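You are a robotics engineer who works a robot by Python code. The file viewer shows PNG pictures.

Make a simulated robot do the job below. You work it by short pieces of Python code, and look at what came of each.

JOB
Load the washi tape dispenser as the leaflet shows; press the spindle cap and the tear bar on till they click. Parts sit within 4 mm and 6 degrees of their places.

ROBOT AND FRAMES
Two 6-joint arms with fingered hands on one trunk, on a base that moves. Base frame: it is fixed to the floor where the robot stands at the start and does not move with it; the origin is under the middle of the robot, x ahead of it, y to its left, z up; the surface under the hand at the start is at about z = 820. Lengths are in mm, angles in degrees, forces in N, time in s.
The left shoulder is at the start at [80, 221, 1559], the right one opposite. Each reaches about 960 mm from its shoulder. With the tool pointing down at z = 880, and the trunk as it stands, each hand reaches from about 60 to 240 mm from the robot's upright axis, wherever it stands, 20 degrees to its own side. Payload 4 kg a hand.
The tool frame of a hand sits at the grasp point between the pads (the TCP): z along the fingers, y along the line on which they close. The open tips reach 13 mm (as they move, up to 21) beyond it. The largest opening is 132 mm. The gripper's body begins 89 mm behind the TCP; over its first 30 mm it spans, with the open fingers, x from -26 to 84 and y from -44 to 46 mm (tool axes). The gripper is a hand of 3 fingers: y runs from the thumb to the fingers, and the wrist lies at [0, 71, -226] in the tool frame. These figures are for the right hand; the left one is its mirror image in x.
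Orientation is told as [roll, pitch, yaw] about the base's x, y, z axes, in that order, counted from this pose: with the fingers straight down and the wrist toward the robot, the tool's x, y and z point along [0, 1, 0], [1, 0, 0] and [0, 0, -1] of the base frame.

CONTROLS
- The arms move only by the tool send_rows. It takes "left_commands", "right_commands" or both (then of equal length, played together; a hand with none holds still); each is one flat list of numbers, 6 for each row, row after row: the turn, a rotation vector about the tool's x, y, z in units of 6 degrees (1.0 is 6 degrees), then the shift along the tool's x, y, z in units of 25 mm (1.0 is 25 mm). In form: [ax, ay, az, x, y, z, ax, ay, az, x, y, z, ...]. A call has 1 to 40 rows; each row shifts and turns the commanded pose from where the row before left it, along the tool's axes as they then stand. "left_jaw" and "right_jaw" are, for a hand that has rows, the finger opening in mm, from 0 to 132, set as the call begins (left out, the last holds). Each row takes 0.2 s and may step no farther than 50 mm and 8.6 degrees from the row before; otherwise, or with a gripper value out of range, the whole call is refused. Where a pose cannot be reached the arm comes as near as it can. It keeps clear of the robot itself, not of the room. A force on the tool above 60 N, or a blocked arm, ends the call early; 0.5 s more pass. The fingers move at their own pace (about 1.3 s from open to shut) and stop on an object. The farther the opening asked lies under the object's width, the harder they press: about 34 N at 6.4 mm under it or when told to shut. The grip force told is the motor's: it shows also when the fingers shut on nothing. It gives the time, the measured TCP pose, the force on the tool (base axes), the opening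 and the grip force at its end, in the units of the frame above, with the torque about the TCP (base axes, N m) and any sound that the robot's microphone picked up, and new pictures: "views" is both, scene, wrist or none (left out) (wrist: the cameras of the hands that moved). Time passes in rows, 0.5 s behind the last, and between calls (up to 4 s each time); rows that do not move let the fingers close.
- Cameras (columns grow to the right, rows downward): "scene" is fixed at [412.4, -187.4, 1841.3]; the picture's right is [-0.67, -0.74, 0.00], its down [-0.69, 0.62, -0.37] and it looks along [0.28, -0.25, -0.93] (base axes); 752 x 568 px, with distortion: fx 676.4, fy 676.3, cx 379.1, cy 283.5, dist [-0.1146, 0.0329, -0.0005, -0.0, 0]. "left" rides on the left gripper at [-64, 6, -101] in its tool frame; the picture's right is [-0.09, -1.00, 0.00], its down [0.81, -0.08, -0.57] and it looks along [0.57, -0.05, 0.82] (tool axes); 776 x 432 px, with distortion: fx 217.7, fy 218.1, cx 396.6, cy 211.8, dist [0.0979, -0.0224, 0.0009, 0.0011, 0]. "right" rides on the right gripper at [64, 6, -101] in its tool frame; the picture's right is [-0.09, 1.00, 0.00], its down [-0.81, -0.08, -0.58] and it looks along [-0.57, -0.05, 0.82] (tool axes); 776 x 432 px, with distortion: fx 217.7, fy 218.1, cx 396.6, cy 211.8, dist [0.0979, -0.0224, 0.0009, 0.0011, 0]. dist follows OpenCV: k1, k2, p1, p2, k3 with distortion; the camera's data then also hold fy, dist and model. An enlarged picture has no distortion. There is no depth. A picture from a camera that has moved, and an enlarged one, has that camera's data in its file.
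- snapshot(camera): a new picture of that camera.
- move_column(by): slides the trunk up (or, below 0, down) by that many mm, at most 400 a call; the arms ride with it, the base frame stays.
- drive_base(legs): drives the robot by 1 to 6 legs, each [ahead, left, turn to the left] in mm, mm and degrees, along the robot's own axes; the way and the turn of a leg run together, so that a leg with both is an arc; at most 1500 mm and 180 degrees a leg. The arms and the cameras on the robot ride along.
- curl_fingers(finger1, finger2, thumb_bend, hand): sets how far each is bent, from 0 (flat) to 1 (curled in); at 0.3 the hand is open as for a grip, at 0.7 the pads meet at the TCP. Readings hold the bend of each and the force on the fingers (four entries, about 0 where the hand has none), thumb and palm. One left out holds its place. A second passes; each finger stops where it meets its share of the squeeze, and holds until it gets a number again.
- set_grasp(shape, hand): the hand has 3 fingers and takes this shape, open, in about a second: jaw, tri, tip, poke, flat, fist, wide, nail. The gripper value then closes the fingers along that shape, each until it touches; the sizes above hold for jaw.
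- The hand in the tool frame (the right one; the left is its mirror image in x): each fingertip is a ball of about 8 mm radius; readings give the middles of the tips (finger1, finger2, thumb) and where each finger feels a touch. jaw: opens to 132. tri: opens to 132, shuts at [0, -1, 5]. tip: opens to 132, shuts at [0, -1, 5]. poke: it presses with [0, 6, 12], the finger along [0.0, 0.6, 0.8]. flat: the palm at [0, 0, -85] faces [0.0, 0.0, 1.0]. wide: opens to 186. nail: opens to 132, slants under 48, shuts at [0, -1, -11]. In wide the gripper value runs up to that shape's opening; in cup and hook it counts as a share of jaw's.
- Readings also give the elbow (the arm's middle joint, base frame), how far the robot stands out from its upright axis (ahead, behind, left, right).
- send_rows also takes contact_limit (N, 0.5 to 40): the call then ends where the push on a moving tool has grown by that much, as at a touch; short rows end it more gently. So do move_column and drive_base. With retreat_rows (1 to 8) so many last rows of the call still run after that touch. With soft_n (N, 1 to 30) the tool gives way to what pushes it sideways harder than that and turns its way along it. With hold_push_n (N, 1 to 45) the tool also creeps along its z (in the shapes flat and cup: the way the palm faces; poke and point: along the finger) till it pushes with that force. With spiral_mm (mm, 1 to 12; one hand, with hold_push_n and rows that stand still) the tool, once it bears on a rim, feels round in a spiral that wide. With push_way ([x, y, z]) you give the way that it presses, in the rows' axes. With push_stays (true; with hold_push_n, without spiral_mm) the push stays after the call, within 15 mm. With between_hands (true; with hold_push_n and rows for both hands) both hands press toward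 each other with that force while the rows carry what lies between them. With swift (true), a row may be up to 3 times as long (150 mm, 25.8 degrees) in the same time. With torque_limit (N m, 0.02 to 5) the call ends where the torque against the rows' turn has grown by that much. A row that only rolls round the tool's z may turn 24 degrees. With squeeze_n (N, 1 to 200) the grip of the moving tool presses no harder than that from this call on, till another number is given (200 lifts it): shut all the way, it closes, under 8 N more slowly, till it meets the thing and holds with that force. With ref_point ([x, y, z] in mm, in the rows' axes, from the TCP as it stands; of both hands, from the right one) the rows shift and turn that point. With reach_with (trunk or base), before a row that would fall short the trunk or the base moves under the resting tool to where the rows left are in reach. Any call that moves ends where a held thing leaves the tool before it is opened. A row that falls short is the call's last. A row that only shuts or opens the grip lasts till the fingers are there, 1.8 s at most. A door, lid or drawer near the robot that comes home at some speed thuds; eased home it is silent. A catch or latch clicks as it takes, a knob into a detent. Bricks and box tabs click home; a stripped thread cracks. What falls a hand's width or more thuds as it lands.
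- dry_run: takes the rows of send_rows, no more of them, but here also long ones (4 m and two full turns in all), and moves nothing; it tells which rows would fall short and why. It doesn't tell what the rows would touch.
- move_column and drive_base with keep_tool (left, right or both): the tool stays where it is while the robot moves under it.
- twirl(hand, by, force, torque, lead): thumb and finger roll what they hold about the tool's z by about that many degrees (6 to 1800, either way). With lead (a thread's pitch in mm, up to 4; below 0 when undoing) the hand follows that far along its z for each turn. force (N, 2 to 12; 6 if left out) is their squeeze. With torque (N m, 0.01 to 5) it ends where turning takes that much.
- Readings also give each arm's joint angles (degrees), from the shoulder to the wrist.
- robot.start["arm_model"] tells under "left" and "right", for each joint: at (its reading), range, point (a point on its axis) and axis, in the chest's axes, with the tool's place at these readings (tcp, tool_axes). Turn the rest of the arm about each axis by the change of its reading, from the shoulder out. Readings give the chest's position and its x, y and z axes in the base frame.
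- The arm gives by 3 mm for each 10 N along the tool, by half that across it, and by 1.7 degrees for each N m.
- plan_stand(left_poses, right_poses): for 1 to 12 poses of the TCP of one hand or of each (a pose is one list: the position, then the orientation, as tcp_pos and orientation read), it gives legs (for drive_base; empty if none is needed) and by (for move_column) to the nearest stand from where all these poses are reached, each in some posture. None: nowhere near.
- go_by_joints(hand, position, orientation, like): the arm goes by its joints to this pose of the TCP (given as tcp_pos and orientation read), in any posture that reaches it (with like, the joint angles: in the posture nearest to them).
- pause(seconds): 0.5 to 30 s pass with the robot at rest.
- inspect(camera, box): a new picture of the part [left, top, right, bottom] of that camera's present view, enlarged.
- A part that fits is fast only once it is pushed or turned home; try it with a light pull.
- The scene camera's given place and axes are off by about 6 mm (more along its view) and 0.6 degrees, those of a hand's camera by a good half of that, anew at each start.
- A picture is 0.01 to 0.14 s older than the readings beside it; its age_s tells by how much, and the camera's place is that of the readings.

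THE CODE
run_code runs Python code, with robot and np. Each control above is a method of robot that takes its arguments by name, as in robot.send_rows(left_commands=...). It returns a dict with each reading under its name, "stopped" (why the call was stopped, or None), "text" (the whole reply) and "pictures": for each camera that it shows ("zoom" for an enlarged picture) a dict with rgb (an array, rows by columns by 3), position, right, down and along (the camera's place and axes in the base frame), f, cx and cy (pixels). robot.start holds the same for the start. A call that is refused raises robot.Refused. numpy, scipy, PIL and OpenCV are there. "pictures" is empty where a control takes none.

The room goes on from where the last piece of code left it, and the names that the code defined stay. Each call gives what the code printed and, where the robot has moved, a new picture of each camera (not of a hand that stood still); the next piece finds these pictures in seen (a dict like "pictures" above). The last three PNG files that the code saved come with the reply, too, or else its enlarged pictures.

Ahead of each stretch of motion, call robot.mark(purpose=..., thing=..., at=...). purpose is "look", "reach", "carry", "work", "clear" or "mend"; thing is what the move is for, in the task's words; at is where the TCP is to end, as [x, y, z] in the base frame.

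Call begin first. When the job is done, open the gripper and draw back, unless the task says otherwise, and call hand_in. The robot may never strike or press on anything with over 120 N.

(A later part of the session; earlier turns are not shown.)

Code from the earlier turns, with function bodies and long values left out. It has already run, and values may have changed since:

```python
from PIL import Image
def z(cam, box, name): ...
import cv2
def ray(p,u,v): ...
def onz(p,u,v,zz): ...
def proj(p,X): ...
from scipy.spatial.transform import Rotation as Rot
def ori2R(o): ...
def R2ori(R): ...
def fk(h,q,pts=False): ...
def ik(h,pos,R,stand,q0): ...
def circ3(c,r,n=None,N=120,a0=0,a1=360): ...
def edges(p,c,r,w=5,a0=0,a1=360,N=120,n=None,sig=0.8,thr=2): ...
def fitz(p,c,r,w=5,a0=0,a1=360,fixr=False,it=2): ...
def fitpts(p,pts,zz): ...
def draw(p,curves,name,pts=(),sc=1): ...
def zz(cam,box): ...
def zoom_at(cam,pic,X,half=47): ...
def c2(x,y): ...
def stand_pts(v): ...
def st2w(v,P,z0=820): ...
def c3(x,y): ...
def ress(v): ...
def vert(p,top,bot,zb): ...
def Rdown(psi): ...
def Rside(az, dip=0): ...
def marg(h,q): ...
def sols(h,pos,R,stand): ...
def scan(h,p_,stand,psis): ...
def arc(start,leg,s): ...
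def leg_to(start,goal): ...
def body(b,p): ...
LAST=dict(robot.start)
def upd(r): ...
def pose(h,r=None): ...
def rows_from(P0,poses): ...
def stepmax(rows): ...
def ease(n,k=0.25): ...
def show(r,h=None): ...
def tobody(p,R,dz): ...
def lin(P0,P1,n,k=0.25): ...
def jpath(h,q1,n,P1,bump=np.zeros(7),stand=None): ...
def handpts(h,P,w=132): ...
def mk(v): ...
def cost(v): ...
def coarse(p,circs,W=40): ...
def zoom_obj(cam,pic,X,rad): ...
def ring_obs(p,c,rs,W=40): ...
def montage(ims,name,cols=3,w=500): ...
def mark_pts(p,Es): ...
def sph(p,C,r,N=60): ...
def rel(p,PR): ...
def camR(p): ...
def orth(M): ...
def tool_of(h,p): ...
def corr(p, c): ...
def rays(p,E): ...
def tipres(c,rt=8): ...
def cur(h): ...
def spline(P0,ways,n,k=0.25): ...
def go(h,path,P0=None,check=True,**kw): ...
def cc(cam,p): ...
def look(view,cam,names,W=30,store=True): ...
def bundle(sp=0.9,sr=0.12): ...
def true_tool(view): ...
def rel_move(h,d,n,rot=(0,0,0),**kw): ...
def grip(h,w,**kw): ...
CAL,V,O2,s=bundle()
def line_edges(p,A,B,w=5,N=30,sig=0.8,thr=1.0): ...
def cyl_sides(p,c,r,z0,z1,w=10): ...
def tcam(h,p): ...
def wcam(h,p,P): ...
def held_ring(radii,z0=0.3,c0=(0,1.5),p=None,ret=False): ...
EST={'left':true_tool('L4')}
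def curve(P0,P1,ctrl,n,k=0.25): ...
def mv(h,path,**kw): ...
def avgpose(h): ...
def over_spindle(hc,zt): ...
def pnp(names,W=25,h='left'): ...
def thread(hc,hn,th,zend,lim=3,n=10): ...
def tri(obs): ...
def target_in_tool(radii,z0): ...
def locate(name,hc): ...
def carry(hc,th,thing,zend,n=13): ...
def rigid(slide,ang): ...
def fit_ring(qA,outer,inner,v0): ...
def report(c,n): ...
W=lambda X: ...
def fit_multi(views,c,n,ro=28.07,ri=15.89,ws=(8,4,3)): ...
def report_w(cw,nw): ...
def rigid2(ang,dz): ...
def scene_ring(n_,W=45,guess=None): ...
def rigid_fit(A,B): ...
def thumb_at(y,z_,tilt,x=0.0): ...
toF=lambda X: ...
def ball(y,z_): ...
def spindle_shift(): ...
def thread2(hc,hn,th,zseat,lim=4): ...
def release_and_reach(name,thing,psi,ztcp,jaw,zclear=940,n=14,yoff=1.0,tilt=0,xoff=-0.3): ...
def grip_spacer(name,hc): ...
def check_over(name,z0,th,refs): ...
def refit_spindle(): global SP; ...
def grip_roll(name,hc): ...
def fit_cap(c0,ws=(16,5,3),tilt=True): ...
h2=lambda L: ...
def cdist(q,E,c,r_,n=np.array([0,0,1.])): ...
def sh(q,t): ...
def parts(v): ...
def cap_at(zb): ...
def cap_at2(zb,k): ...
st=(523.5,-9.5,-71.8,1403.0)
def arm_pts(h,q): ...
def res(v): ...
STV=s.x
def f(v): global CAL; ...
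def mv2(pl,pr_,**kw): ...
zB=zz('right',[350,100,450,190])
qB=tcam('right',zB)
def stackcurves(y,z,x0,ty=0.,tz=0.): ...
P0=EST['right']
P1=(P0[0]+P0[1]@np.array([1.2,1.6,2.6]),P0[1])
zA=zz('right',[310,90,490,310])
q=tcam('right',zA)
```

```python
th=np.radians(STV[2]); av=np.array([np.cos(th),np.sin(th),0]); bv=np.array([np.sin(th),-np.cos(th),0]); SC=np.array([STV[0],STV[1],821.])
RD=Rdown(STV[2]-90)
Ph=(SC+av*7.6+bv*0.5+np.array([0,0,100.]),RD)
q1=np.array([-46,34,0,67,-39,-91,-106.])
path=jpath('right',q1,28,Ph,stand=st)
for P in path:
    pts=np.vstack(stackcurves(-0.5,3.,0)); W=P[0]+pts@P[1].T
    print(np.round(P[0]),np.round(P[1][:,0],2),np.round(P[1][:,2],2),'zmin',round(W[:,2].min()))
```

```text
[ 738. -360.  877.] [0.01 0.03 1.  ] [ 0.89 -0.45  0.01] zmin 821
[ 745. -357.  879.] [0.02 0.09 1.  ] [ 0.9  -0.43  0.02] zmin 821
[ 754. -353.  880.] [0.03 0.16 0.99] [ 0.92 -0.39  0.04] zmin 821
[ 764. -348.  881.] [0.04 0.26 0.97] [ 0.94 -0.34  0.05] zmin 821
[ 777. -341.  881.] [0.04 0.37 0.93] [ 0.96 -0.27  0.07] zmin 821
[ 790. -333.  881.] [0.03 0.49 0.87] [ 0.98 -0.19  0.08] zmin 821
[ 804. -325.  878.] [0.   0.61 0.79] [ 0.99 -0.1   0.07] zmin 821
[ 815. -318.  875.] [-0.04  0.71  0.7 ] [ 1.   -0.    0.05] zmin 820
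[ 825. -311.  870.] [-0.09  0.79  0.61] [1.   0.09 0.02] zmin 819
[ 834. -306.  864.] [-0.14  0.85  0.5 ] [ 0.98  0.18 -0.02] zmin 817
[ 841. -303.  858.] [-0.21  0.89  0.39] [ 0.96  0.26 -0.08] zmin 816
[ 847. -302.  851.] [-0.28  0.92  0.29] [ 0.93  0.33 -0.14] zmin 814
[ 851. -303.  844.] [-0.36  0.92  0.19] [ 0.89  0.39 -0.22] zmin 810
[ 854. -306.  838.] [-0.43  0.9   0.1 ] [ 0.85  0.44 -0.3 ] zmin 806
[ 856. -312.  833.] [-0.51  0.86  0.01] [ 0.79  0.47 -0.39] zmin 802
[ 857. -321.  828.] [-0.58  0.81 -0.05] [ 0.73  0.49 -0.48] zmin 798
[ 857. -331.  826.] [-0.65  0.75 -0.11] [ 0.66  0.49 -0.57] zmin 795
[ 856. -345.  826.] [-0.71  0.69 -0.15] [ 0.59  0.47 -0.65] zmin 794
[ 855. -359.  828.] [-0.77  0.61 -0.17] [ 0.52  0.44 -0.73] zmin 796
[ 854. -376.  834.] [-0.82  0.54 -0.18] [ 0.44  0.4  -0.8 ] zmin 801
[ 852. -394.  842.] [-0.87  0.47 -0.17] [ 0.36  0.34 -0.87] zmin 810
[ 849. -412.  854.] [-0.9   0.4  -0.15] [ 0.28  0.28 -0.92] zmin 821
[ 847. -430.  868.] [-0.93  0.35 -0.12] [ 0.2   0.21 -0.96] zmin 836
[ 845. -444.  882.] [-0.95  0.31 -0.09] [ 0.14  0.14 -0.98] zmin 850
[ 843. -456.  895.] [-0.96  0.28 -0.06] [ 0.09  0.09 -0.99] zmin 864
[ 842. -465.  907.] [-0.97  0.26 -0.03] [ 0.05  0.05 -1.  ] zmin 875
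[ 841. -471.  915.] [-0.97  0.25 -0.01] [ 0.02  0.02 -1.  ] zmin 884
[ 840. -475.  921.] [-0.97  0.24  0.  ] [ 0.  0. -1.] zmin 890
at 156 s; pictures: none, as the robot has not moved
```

```python
from scipy.interpolate import PchipInterpolator
P0=EST['right']; q0=np.array(LAST['right_joint angles'],float)
q1,e=ik('right',Ph[0],Ph[1],st,q1); print(q1,e)
Rb=Rot.from_euler('z',st[2],degrees=True).as_matrix()
def Rj(s):
    R=Rb@fk('right',q0+(q1-q0)*s)[1]
    d0=Rot.from_matrix(P0[1]@(Rb@fk('right',q0)[1]).T).as_rotvec(); d1=Rot.from_matrix(Ph[1]@(Rb@fk('right',q1)[1]).T).as_rotvec()
    return Rot.from_rotvec((1-s)*d0+s*d1).as_matrix()@R
N=32
tk=[0,2,5,10,17,24,29,32]
Pk=np.array([P0[0],P0[0]+[0,0,9],P0[0]+[3,0,45],[762,-368,965],[805,-400,975],[832,-450,955],[Ph[0][0]-.5,Ph[0][1]+2,930],Ph[0]])
pos=PchipInterpolator(tk,Pk,axis=0)
S=np.r_[0,0,ease(N-3,0.2),1]
path=[(pos(i+1),Rj(S[i])) for i in range(N)]; path[-1]=Ph
qq=q0
for P in path:
    pts=np.vstack(stackcurves(-0.5,3.,0)); W=P[0]+pts@P[1].T
    qq,e=ik('right',P[0],P[1],st,qq); A,K=arm_pts('right',qq)
    print(np.round(P[0]),'zmin',round(W[:,2].min()),np.round(qq),round(e,1),'elbow',np.round(K[1]),'wr',np.round(K[2]))
rows=rows_from(P0,path); print(stepmax(rows)); print(robot.dry_run(right_commands=rows)['text'])
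```

```text
[ -45.52   32.8     0.     69.77  -38.8   -92.04 -107.25] 6.327749139737034e-10
[ 734. -360.  882.] zmin 825 [-26. -18.   0.  87. 102. -60. -23.] 0.0 elbow [ 286.  -96. 1035.] wr [ 501. -317.  882.]
[ 734. -360.  887.] zmin 831 [-26. -18.   0.  89. 102. -60. -22.] 0.0 elbow [ 284.  -94. 1035.] wr [ 501. -317.  887.]
[ 734. -360.  897.] zmin 840 [-26. -18.   0.  91.  99. -61. -21.] 0.0 elbow [ 284.  -92. 1036.] wr [ 501. -321.  897.]
[ 735. -360.  911.] zmin 853 [-24. -18.   0.  93.  96. -62. -20.] 0.0 elbow [ 284.  -91. 1036.] wr [ 501. -327.  912.]
[ 737. -360.  923.] zmin 864 [-23. -18.   0.  96.  91. -65. -21.] 0.0 elbow [ 287.  -91. 1035.] wr [ 502. -337.  925.]
[ 740. -361.  934.] zmin 874 [-21. -17.   0.  97.  86. -69. -22.] 0.0 elbow [ 293.  -95. 1034.] wr [ 503. -350.  938.]
[ 744. -362.  944.] zmin 884 [-20. -15.   0.  98.  81. -73. -24.] 0.0 elbow [ 301. -102. 1032.] wr [ 508. -366.  953.]
[ 750. -364.  953.] zmin 894 [-19. -13.   0.  99.  76. -77. -28.] 0.0 elbow [ 311. -113. 1030.] wr [ 515. -384.  969.]
[ 756. -366.  961.] zmin 903 [-18. -11.   0. 100.  71. -81. -31.] 0.0 elbow [ 321. -126. 1028.] wr [ 524. -401.  986.]
[ 762. -368.  965.] zmin 910 [-18.  -8.   0. 100.  66. -85. -35.] 0.0 elbow [ 332. -140. 1027.] wr [ 534. -418. 1001.]
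[ 768. -371.  967.] zmin 916 [-18.  -5.   0.  99.  61. -88. -40.] 0.0 elbow [ 343. -155. 1027.] wr [ 545. -434. 1015.]
[ 774. -374.  970.] zmin 922 [-18.  -2.   0.  99.  56. -91. -45.] 0.0 elbow [ 354. -171. 1028.] wr [ 558. -448. 1031.]
[ 781. -379.  971.] zmin 929 [-19.   1.   0.  98.  52. -94. -49.] 0.0 elbow [ 367. -187. 1030.] wr [ 573. -462. 1048.]
[ 787. -384.  973.] zmin 935 [-19.   4.   0.  97.  47. -96. -54.] 0.0 elbow [ 380. -203. 1033.] wr [ 589. -474. 1065.]
[ 794. -389.  974.] zmin 939 [-21.   7.   0.  97.  42. -98. -59.] 0.0 elbow [ 393. -217. 1037.] wr [ 606. -484. 1083.]
[ 800. -394.  975.] zmin 942 [ -22.   10.    0.   96.   36. -100.  -63.] 0.0 elbow [ 406. -231. 1042.] wr [ 624. -491. 1100.]
[ 805. -400.  975.] zmin 944 [ -23.   13.    0.   95.   31. -101.  -68.] 0.0 elbow [ 420. -242. 1047.] wr [ 642. -496. 1117.]
[ 810. -406.  974.] zmin 944 [ -24.   16.    0.   94.   26. -102.  -73.] 0.0 elbow [ 433. -252. 1053.] wr [ 660. -498. 1133.]
[ 814. -413.  973.] zmin 942 [ -26.   18.    0.   93.   20. -103.  -78.] 0.0 elbow [ 447. -261. 1060.] wr [ 679. -499. 1146.]
[ 819. -421.  970.] zmin 939 [ -28.   21.    0.   91.   14. -103.  -83.] 0.0 elbow [ 460. -268. 1066.] wr [ 698. -498. 1158.]
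[ 823. -429.  966.] zmin 935 [ -29.   23.    0.   89.    8. -103.  -88.] 0.0 elbow [ 473. -272. 1073.] wr [ 717. -495. 1168.]
[ 826. -437.  963.] zmin 931 [ -31.   25.    0.   88.    2. -102.  -92.] 0.0 elbow [ 485. -275. 1079.] wr [ 737. -490. 1175.]
[ 830. -444.  959.] zmin 927 [ -33.   26.    0.   86.   -4. -101.  -96.] 0.0 elbow [ 497. -276. 1085.] wr [ 755. -482. 1180.]
[ 832. -450.  955.] zmin 923 [ -35.   28.    0.   84.  -10. -100. -100.] 0.0 elbow [ 507. -275. 1090.] wr [ 773. -471. 1183.]
[ 834. -456.  951.] zmin 918 [ -37.   29.    0.   82.  -16.  -99. -103.] 0.0 elbow [ 517. -272. 1094.] wr [ 791. -460. 1183.]
[ 836. -462.  945.] zmin 913 [ -40.   30.    0.   80.  -22.  -97. -105.] 0.0 elbow [ 526. -269. 1098.] wr [ 809. -447. 1180.]
[ 838. -467.  940.] zmin 908 [ -41.   31.    0.   77.  -27.  -96. -107.] 0.0 elbow [ 534. -265. 1102.] wr [ 825. -435. 1174.]
[ 839. -471.  934.] zmin 903 [ -43.   32.    0.   75.  -32.  -94. -107.] 0.0 elbow [ 541. -262. 1105.] wr [ 838. -425. 1166.]
[ 840. -473.  930.] zmin 899 [ -44.   32.    0.   73.  -35.  -93. -108.] 0.0 elbow [ 546. -259. 1107.] wr [ 847. -416. 1159.]
[ 840. -474.  927.] zmin 895 [ -45.   33.    0.   71.  -37.  -93. -108.] 0.0 elbow [ 549. -256. 1108.] wr [ 854. -410. 1154.]
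[ 840. -475.  924.] zmin 892 [ -46.   33.    0.   70.  -39.  -92. -107.] 0.0 elbow [ 551. -255. 1109.] wr [ 857. -406. 1149.]
[ 840. -475.  921.] zmin 890 [ -46.   33.    0.   70.  -39.  -92. -107.] 0.0 elbow [ 551. -255. 1109.] wr [ 857. -406. 1147.]
(np.float64(8.826804007632028), np.float64(13.745055739569443))
every row is in reach
right fingertips at the last pose, as now bent (base frame): [[836.0, -443.0, 915.0], [859.0, -448.0, 915.0], [834.0, -501.0, 917.0]]
at 156 s; pictures: scene
```

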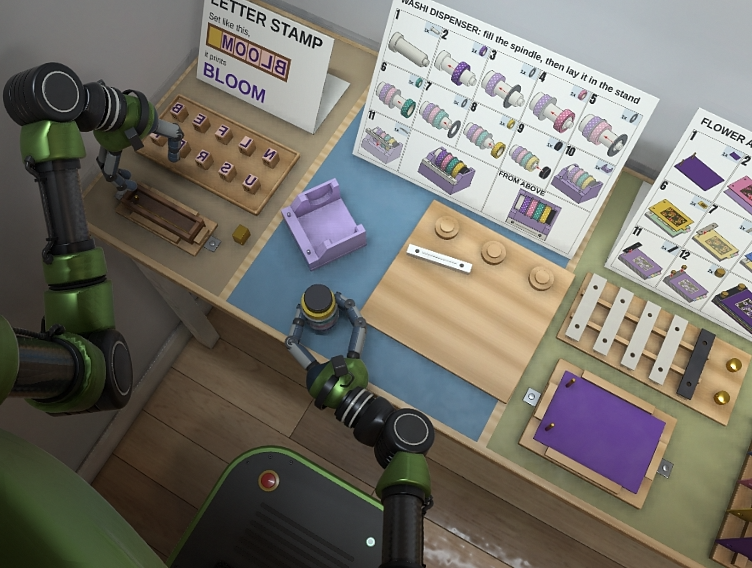

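```python
robot.mark(purpose='carry',thing='loaded spindle',at=[float(x) for x in Ph[0]])
P0=EST['right']; PL=(P0[0]+np.array([0,0,22.]),P0[1])
r=mv('right',lin(P0,PL,3))
zA=zz('right',[310,90,490,310]); q=tcam('right',zA)
draw(q,stackcurves(-0.5,3.,0),'b.png',sc=2)
```

```text
stopped: None t 157.6
right [732.3, -359.9, 899.1] [89.9, -0.1, -117.9] F [-0.2, -0.4, -1.1] T [-0.02, -0.01, 0.01] w 39.8 g 0.3 
   tips [[12.3, 27.8, 5.3], [-12.1, 29.3, 5.1], [0.0, -26.7, 4.3]] ff [28.4, 29.2, 0.0, 0.0, 0.4, 0.1] q [-26.7, -19.1, 0.0, 92.1, 100.6, -58.7, -20.1]
  | right joints allow a turn about the tool's z of: [70.0, -250.0]
  | robot x, y, heading: [525.1, -9.7, -72.0]
  | chest position: [524.1, -9.7, 1402.1]
at 158 s; pictures: scene, right, b.png
```

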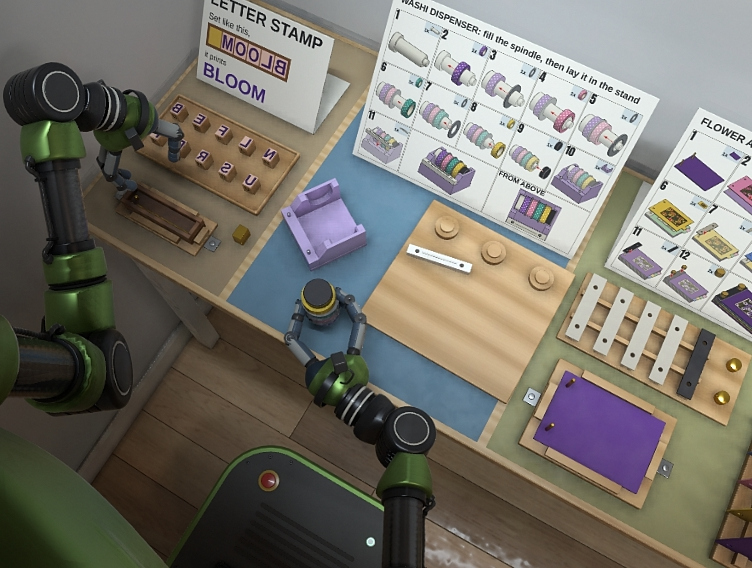

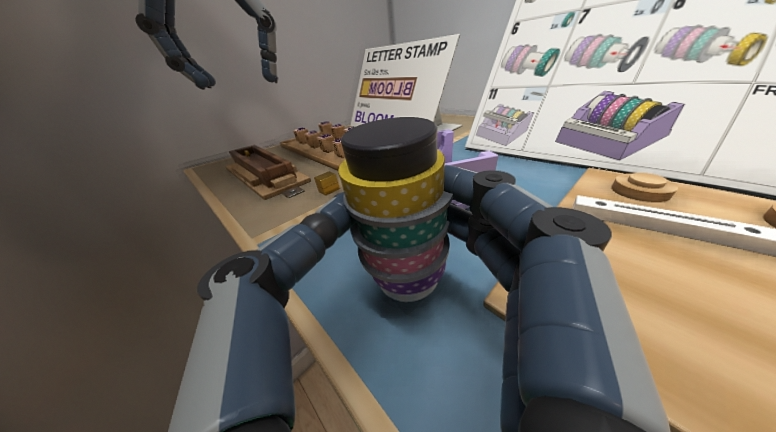

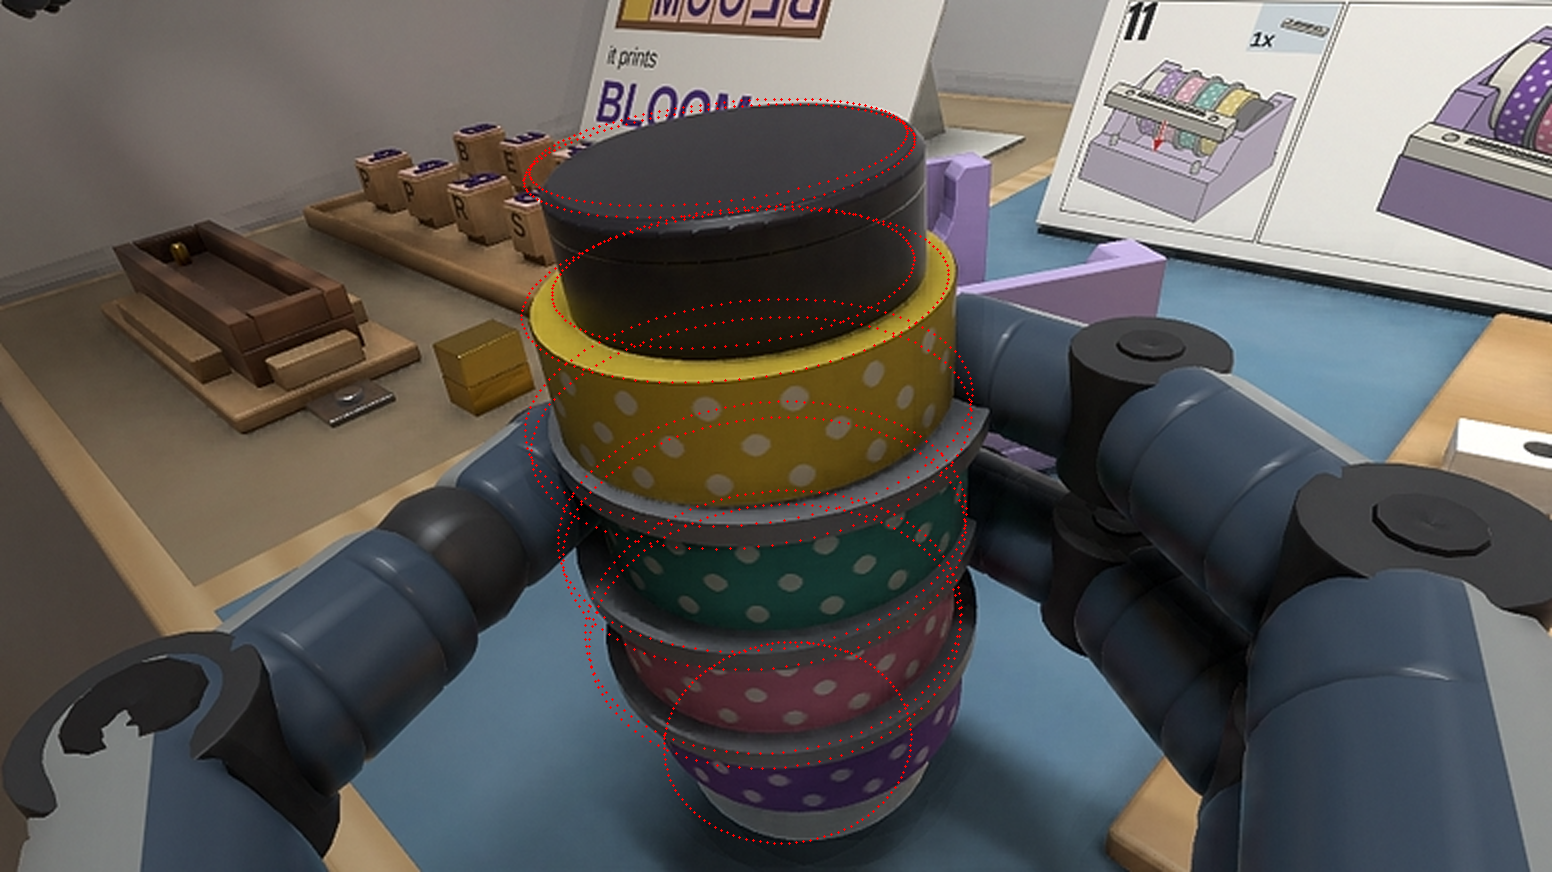

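```python
z1=zz('right',[400,150,500,250]); z2=zz('right',[300,170,400,270])
Image.fromarray(cv2.resize(z1['rgb'],None,fx=2,fy=2,interpolation=cv2.INTER_CUBIC)).save('a.png')
Image.fromarray(cv2.resize(z2['rgb'],None,fx=2,fy=2,interpolation=cv2.INTER_CUBIC)).save('b.png')
pL=robot.snapshot(camera='left'); print(pL['text'][:1500]); pL=pL['pictures']['left']
u=proj(corr(pL,CAL['left']),EST['right'][0])[0]; print(u)
z3=zz('left',[u[0]-45,u[1]-35,u[0]+45,u[1]+35]); Image.fromarray(cv2.resize(z3['rgb'],None,fx=2,fy=2,interpolation=cv2.INTER_CUBIC)).save('c.png')
```

```text
taken
[451.54 357.14]
at 158 s; pictures: a.png, b.png, c.png
```

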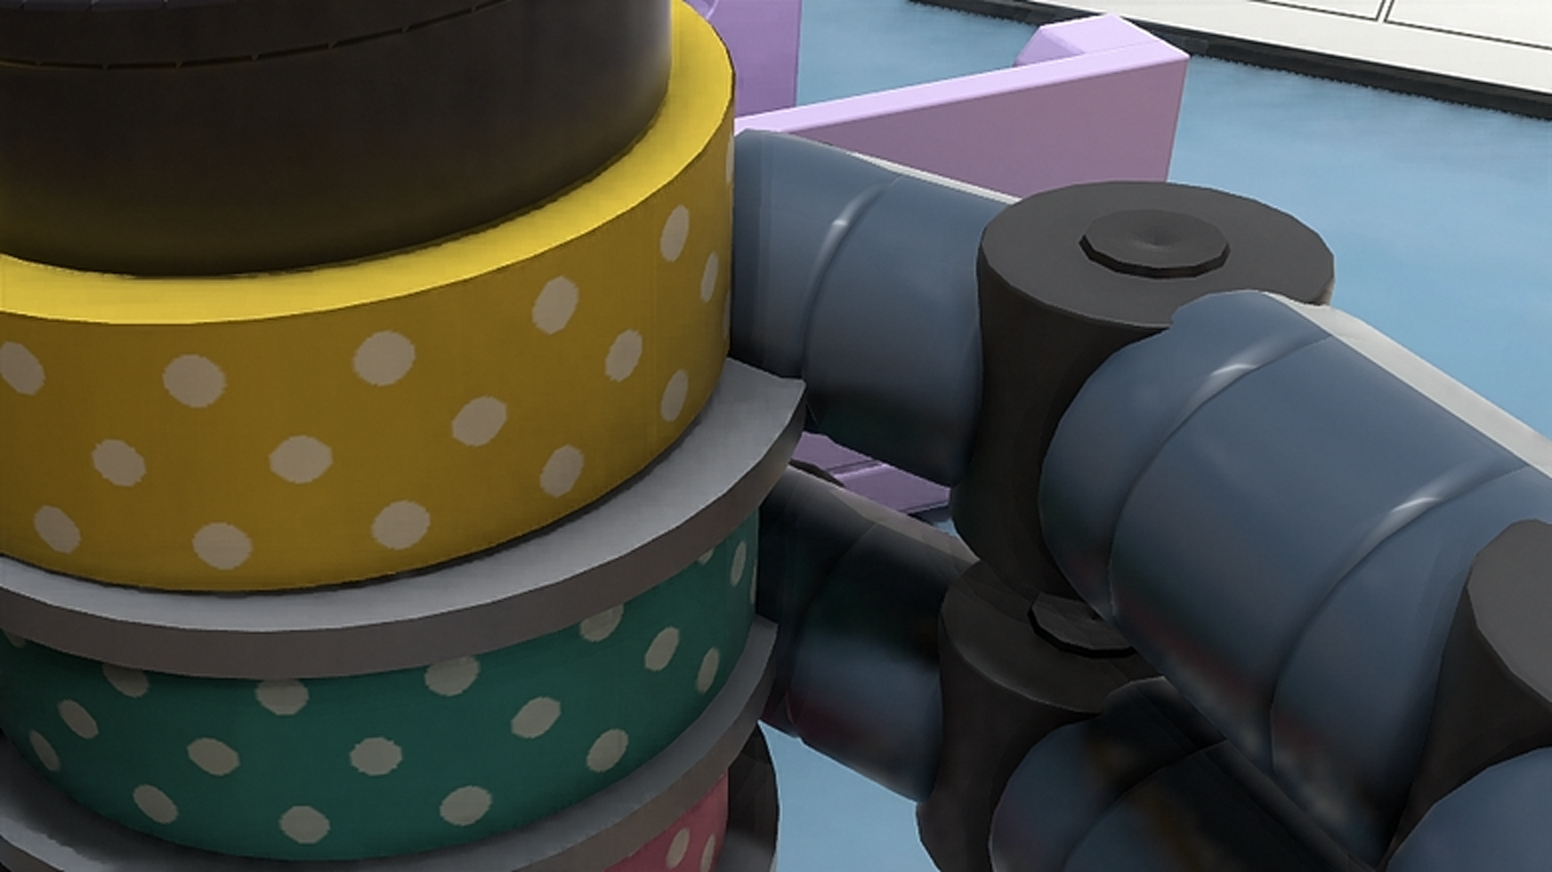

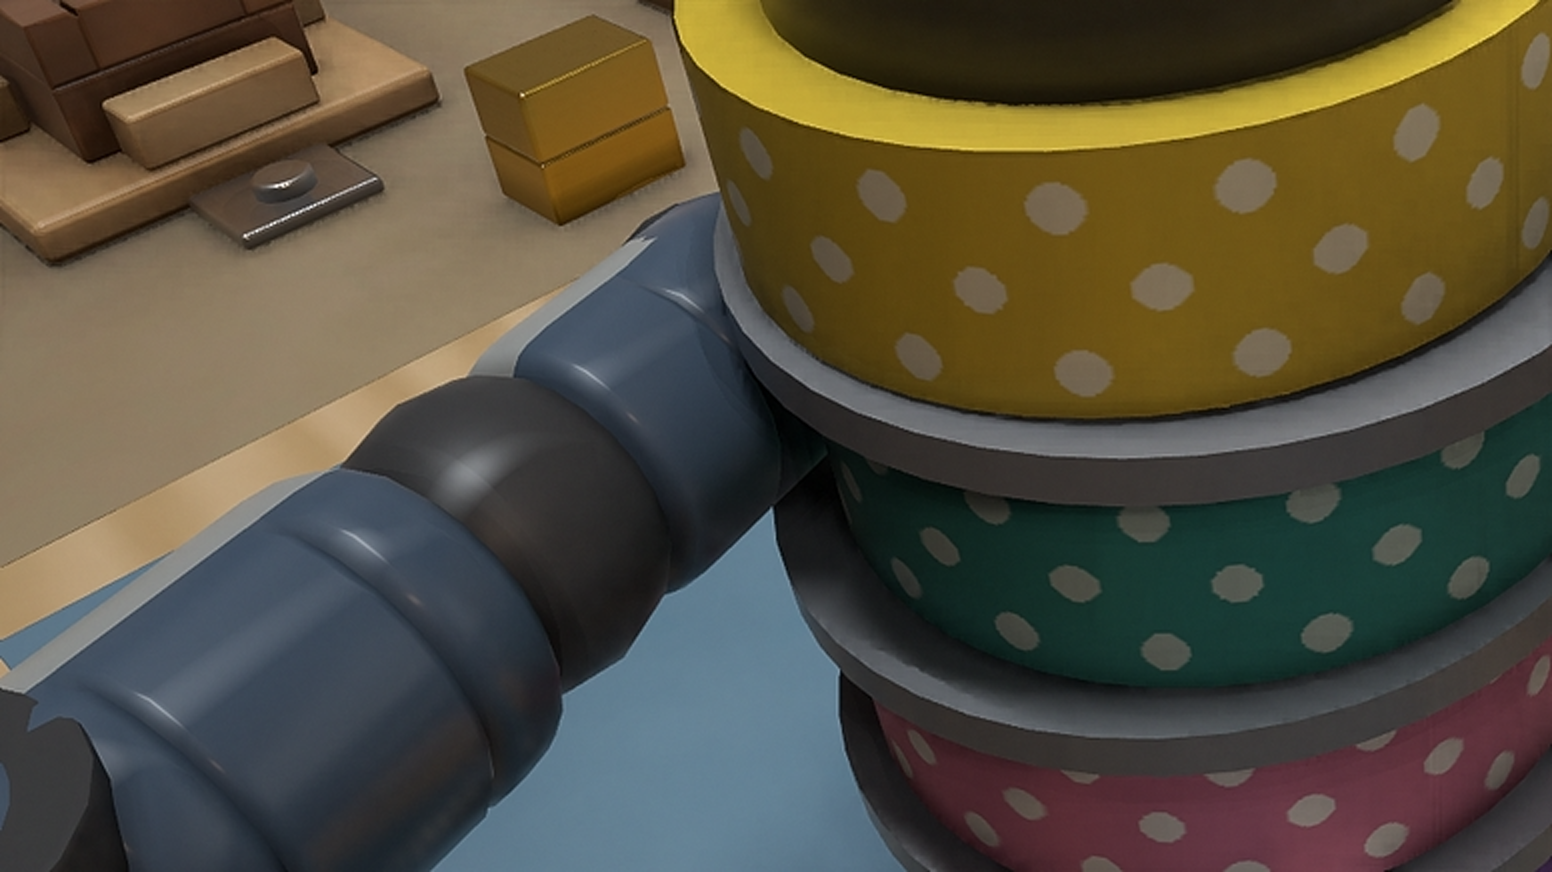

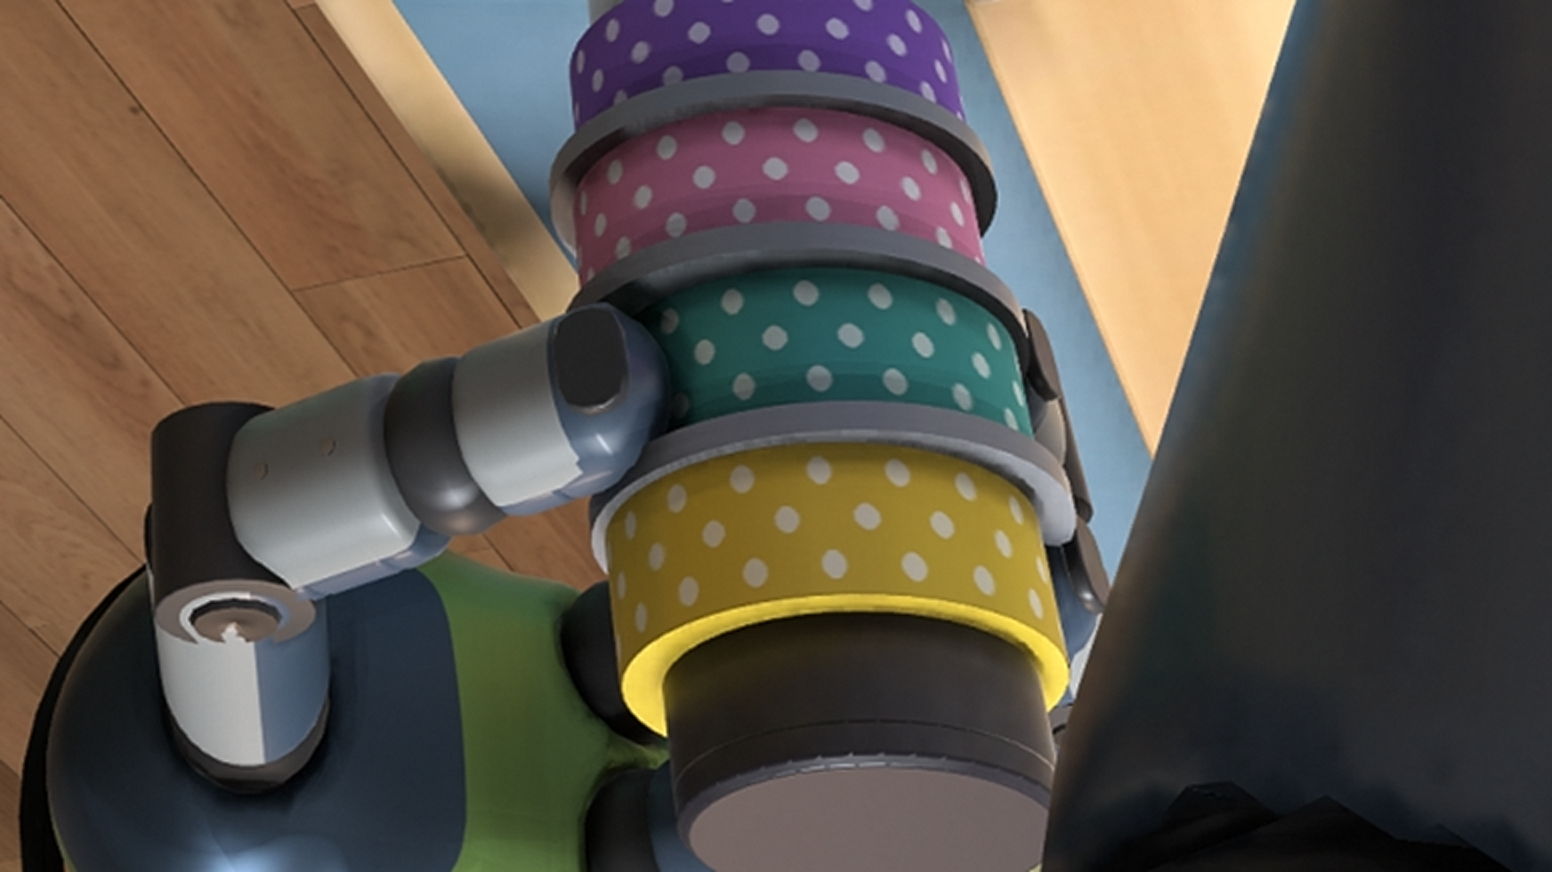

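```python
zC=zz('right',[335,165,465,310]); qC=tcam('right',zC)
Image.fromarray(cv2.resize(zC['rgb'],None,fx=2,fy=2,interpolation=cv2.INTER_CUBIC)).save('a.png')
pRR=robot.snapshot(camera='right')
print([k for k in LAST.keys()])
print(LAST['text'])
```

```text
['stopped', 'text', 'time', 'left_tcp_pos', 'left_orientation', 'left_force', 'left_torque', 'left_width', 'left_gripper_force', 'left_shape', 'left_bend', 'left_finger forces', 'left_fingertips', 'left_joint angles', 'left_elbow', 'right_tcp_pos', 'right_orientation', 'right_force', 'right_torque', 'right_width', 'right_gripper_force', 'right_shape', 'right_bend', 'right_finger forces', 'right_fingertips', 'right_joint angles', 'right_elbow', 'trunk travel left (down, up)', 'robot x, y, heading', 'stands out', 'chest position', 'chest axes', 'pictures', 'arm_model', "left joints allow a turn about the tool's z of", "right joints allow a turn about the tool's z of", 'cut short', 'left_mean force', 'left_touch', 'right_mean force', 'stopped in row 11 (left hand)', 'stopped in row 4 (left hand)', 'stopped in row 6 (left hand)', 'heard', 'stopped in row 10 (left hand)', 'right_touch']
time: 157.6
left_tcp_pos: [1059.1, -298.2, 959.0]
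left_orientation: [-0.1, -0.1, 79.9]
left_force: [-0.1, -0.3, 0.4]
left_torque: [-0.01, 0.03, 0.02]
left_width: 59.9
left_gripper_force: 0.1
left_shape: jaw
left_bend: [0.52, 0.52, 0.52]
left_finger forces: [0.1, 0.1, 0.1, 0.0, 0.1, 0.0]
left_fingertips: [[-11.6, 38.5, 5.5], [12.1, 37.4, 4.9], [0.5, -38.7, 2.9]]
left_joint angles: [37.5, 4.9, 0.0, 117.8, 36.5, -100.9, 128.4]
left_elbow: [814.8, -53.2, 1031.9]
right_tcp_pos: [732.3, -359.9, 899.1]
right_orientation: [89.9, -0.1, -117.9]
right_force: [-0.2, -0.4, -1.1]
right_torque: [-0.02, -0.01, 0.01]
right_width: 39.8
right_gripper_force: 0.3
right_shape: jaw
right_bend: [0.58, 0.57, 0.59]
right_finger forces: [28.4, 29.2, 0.0, 0.0, 0.4, 0.1]
right_fingertips: [[12.3, 27.8, 5.3], [-12.1, 29.3, 5.1], [0.0, -26.7, 4.3]]
right_touch: [[9.9, 28.6, 5.8], [-9.5, 28.9, 4.6], [1.6, -21.8, 4.4]]
right_joint angles: [-26.7, -19.1, 0.0, 92.1, 100.6, -58.7, -20.1]
right_elbow: [277.5, -92.4, 1034.1]
right joints allow a turn about the tool's z of: [70.0, -250.0]
trunk travel left (down, up): [-656.0, 184.0]
robot x, y, heading: [525.1, -9.7, -72.0]
stands out: [513.0, 290.0, 514.0, 330.0]
chest position: [524.1, -9.7, 1402.1]
chest axes: [[0.313, -0.9497, -0.0014], [0.9497, 0.313, -0.0006], [0.001, -0.0011, 1.0]]
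at 158 s; pictures: a.png
```

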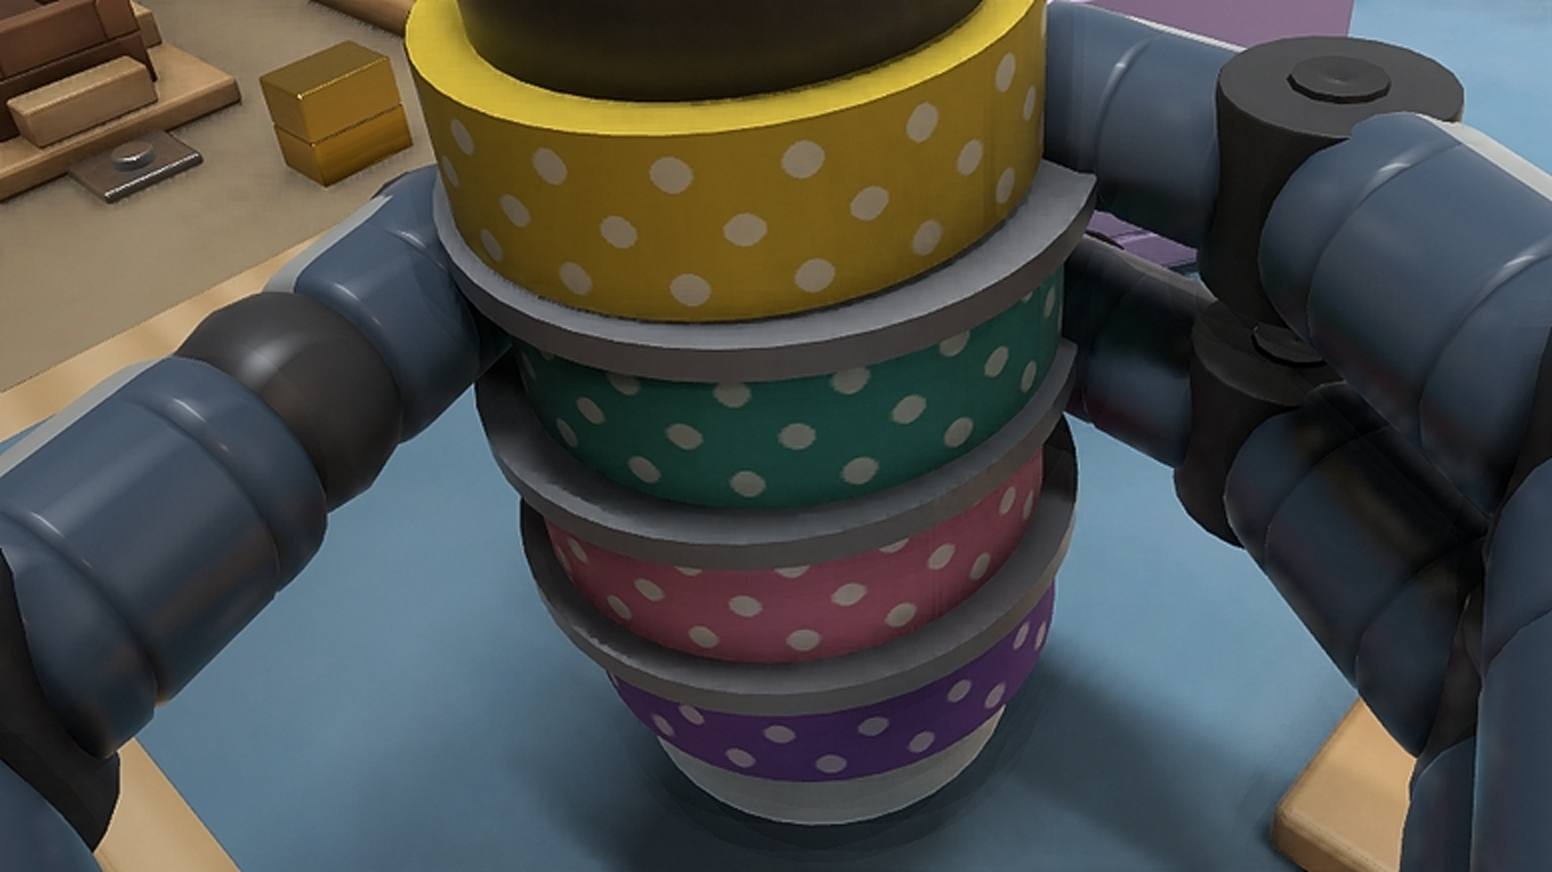

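```python
P0=EST['right']; q0=np.array(LAST['right_joint angles'],float)
Ph=(SC+av*7.8-bv*1.2+np.array([0,0,98.]),RD)
q1,e=ik('right',Ph[0],Ph[1],st,q1)
N=33
tk=[0,2,7,15,23,29,33]
Pk=np.array([P0[0],P0[0]+[1,0,9],[752,-365,940],[797,-393,952],[828,-442,945],[Ph[0][0]-1,Ph[0][1]+4,928],Ph[0]])
pos=PchipInterpolator(tk,Pk,axis=0)
S=np.r_[ease(N-1,0.2),1]
path=[(pos(i+1),Rj(S[i])) for i in range(N)]; path[-1]=Ph
ok=True
for P in path:
    pts=np.vstack(stackcurves(1.5,3.,0)); W=P[0]+pts@P[1].T
    d=W-SC; over=(np.abs(d@av)<65)&(d@bv>-45)&(d@bv<78)
    print(np.round(P[0]),'zmin',round(W[:,2].min()),'over stand',round(W[over,2].min()) if over.any() else None)
rows=rows_from(P0,path); print(stepmax(rows)); print(robot.dry_run(right_commands=rows)['text'])
```

```text
[ 734. -360.  905.] zmin 848 over stand None
[ 735. -360.  909.] zmin 852 over stand None
[ 737. -360.  915.] zmin 857 over stand None
[ 739. -361.  923.] zmin 864 over stand None
[ 743. -362.  930.] zmin 871 over stand None
[ 748. -364.  936.] zmin 877 over stand None
[ 752. -365.  940.] zmin 883 over stand None
[ 757. -367.  942.] zmin 887 over stand None
[ 762. -369.  945.] zmin 892 over stand None
[ 768. -372.  947.] zmin 898 over stand 915
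[ 774. -376.  949.] zmin 903 over stand 908
[ 780. -380.  950.] zmin 909 over stand 909
[ 786. -384.  951.] zmin 914 over stand 914
[ 792. -389.  952.] zmin 919 over stand 919
[ 797. -393.  952.] zmin 921 over stand 921
[ 802. -398.  952.] zmin 922 over stand 922
[ 806. -404.  951.] zmin 924 over stand 924
[ 811. -410.  951.] zmin 922 over stand 922
[ 815. -416.  950.] zmin 921 over stand 921
[ 819. -423.  949.] zmin 919 over stand 919
[ 822. -430.  948.] zmin 917 over stand 917
[ 825. -436.  946.] zmin 916 over stand 916
[ 828. -442.  945.] zmin 914 over stand 914
[ 830. -448.  943.] zmin 912 over stand 912
[ 833. -454.  940.] zmin 909 over stand 909
[ 835. -460.  937.] zmin 906 over stand 906
[ 836. -466.  934.] zmin 902 over stand 902
[ 838. -470.  931.] zmin 899 over stand 899
[ 838. -472.  928.] zmin 897 over stand 897
[ 839. -474.  926.] zmin 894 over stand 894
[ 839. -475.  923.] zmin 892 over stand 892
[ 839. -476.  921.] zmin 890 over stand 890
[ 839. -476.  919.] zmin 888 over stand 888
(np.float64(7.990793720593304), np.float64(8.30049364773162))
every row is in reach
right fingertips at the last pose, as now bent (base frame): [[835.0, -446.0, 913.0], [859.0, -451.0, 913.0], [833.0, -502.0, 914.0]]
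at 158 s; pictures: scene
```

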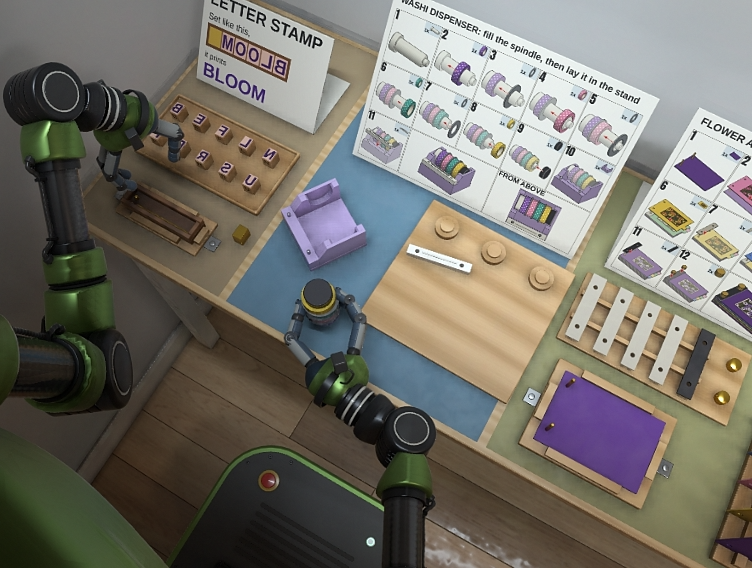

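```python
robot.mark(purpose='carry',thing='loaded spindle',at=[float(x) for x in Ph[0]])
r=mv('right',path); print(r.get('right_touch'))
zA=zz('right',[290,70,510,330]); q=tcam('right',zA)
draw(q,stackcurves(1,3.,0),'b.png',sc=2)
```

```text
stopped: None t 164.8
right [839.9, -474.8, 917.0] [0.1, -0.2, 76.0] F [-0.6, -0.2, -1.5] T [-0.01, 0.02, -0.04] w 39.4 g 0.6 
   tips [[11.6, 29.6, 5.4], [-12.2, 27.6, 4.6], [0.1, -27.9, 3.9]] ff [28.9, 29.3, 0.1, 0.1, 1.1, 0.0] q [-45.7, 32.5, 0.0, 70.2, -38.9, -92.1, -107.3]
  | right joints allow a turn about the tool's z of: [50.0, -60.0]
  | robot x, y, heading: [525.1, -9.7, -72.0]
  | chest position: [524.7, -11.3, 1403.1]
[[9.8, 29.1, 5.7], [-10.7, 27.1, 2.9], [-1.3, -23.9, 4.3]]
at 165 s; pictures: scene, right, b.png
```

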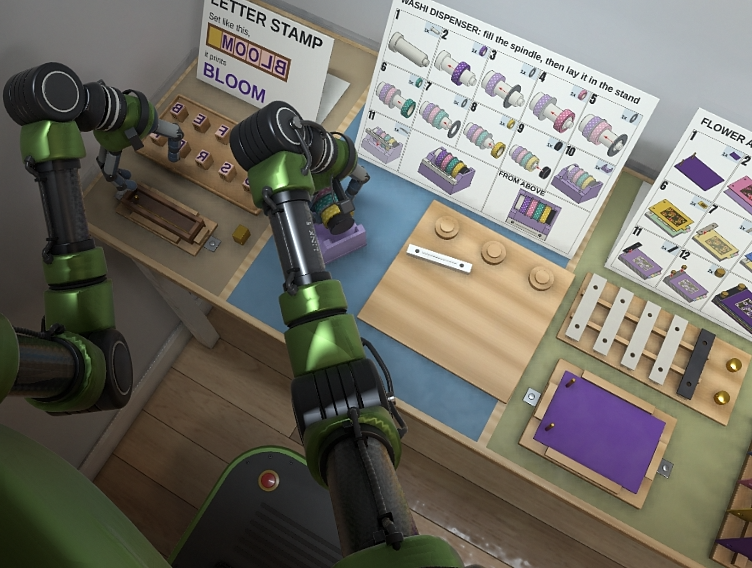

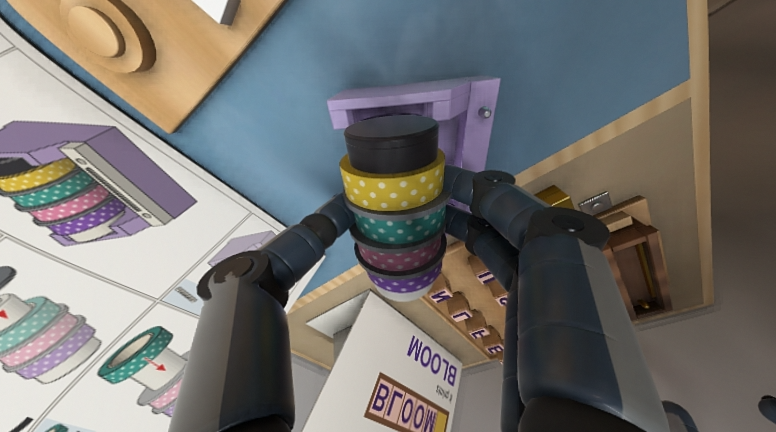

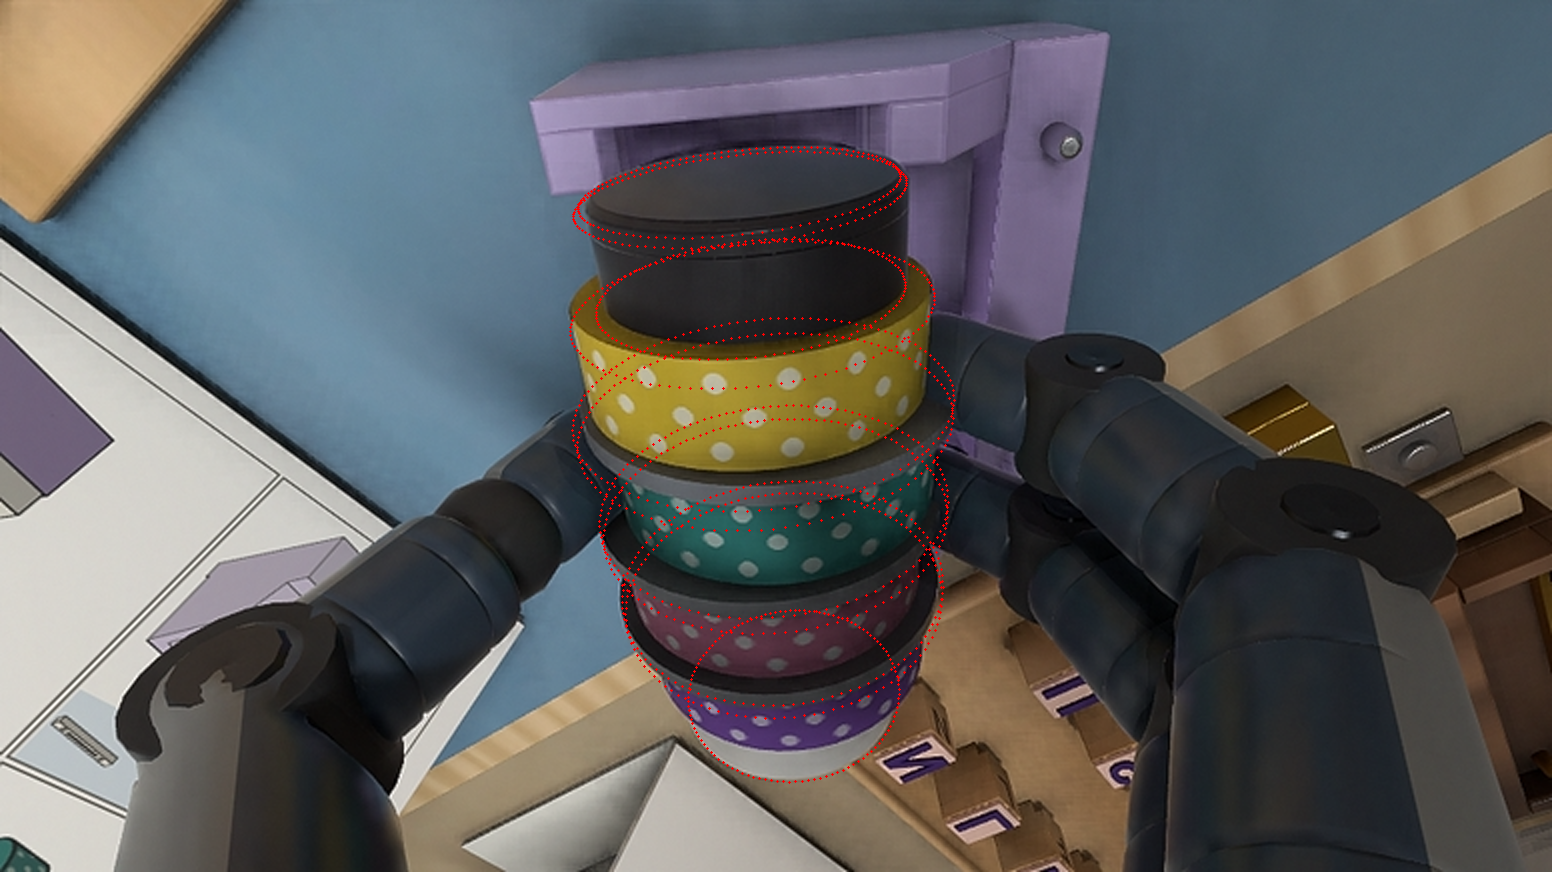

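```python
zD=zz('right',[320,65,510,175]); qD=tcam('right',zD)
Image.fromarray(cv2.resize(zD['rgb'],None,fx=2,fy=2,interpolation=cv2.INTER_CUBIC)).save('a.png')
pL=robot.snapshot(camera='left')['pictures']['left']
u=proj(corr(pL,CAL['left']),SC+[0,0,65])[0]; print(u)
zE=zz('left',[u[0]-75,u[1]-70,u[0]+75,u[1]+70]); Image.fromarray(cv2.resize(zE['rgb'],None,fx=2,fy=2,interpolation=cv2.INTER_CUBIC)).save('b.png')
pS=robot.snapshot(camera='scene')['pictures']['scene']
zF=zz('scene',[285,165,385,275]); Image.fromarray(cv2.resize(zF['rgb'],None,fx=2,fy=2,interpolation=cv2.INTER_CUBIC)).save('c.png')
```

```text
[546.79 303.  ]
at 165 s; pictures: a.png, b.png, c.png
```

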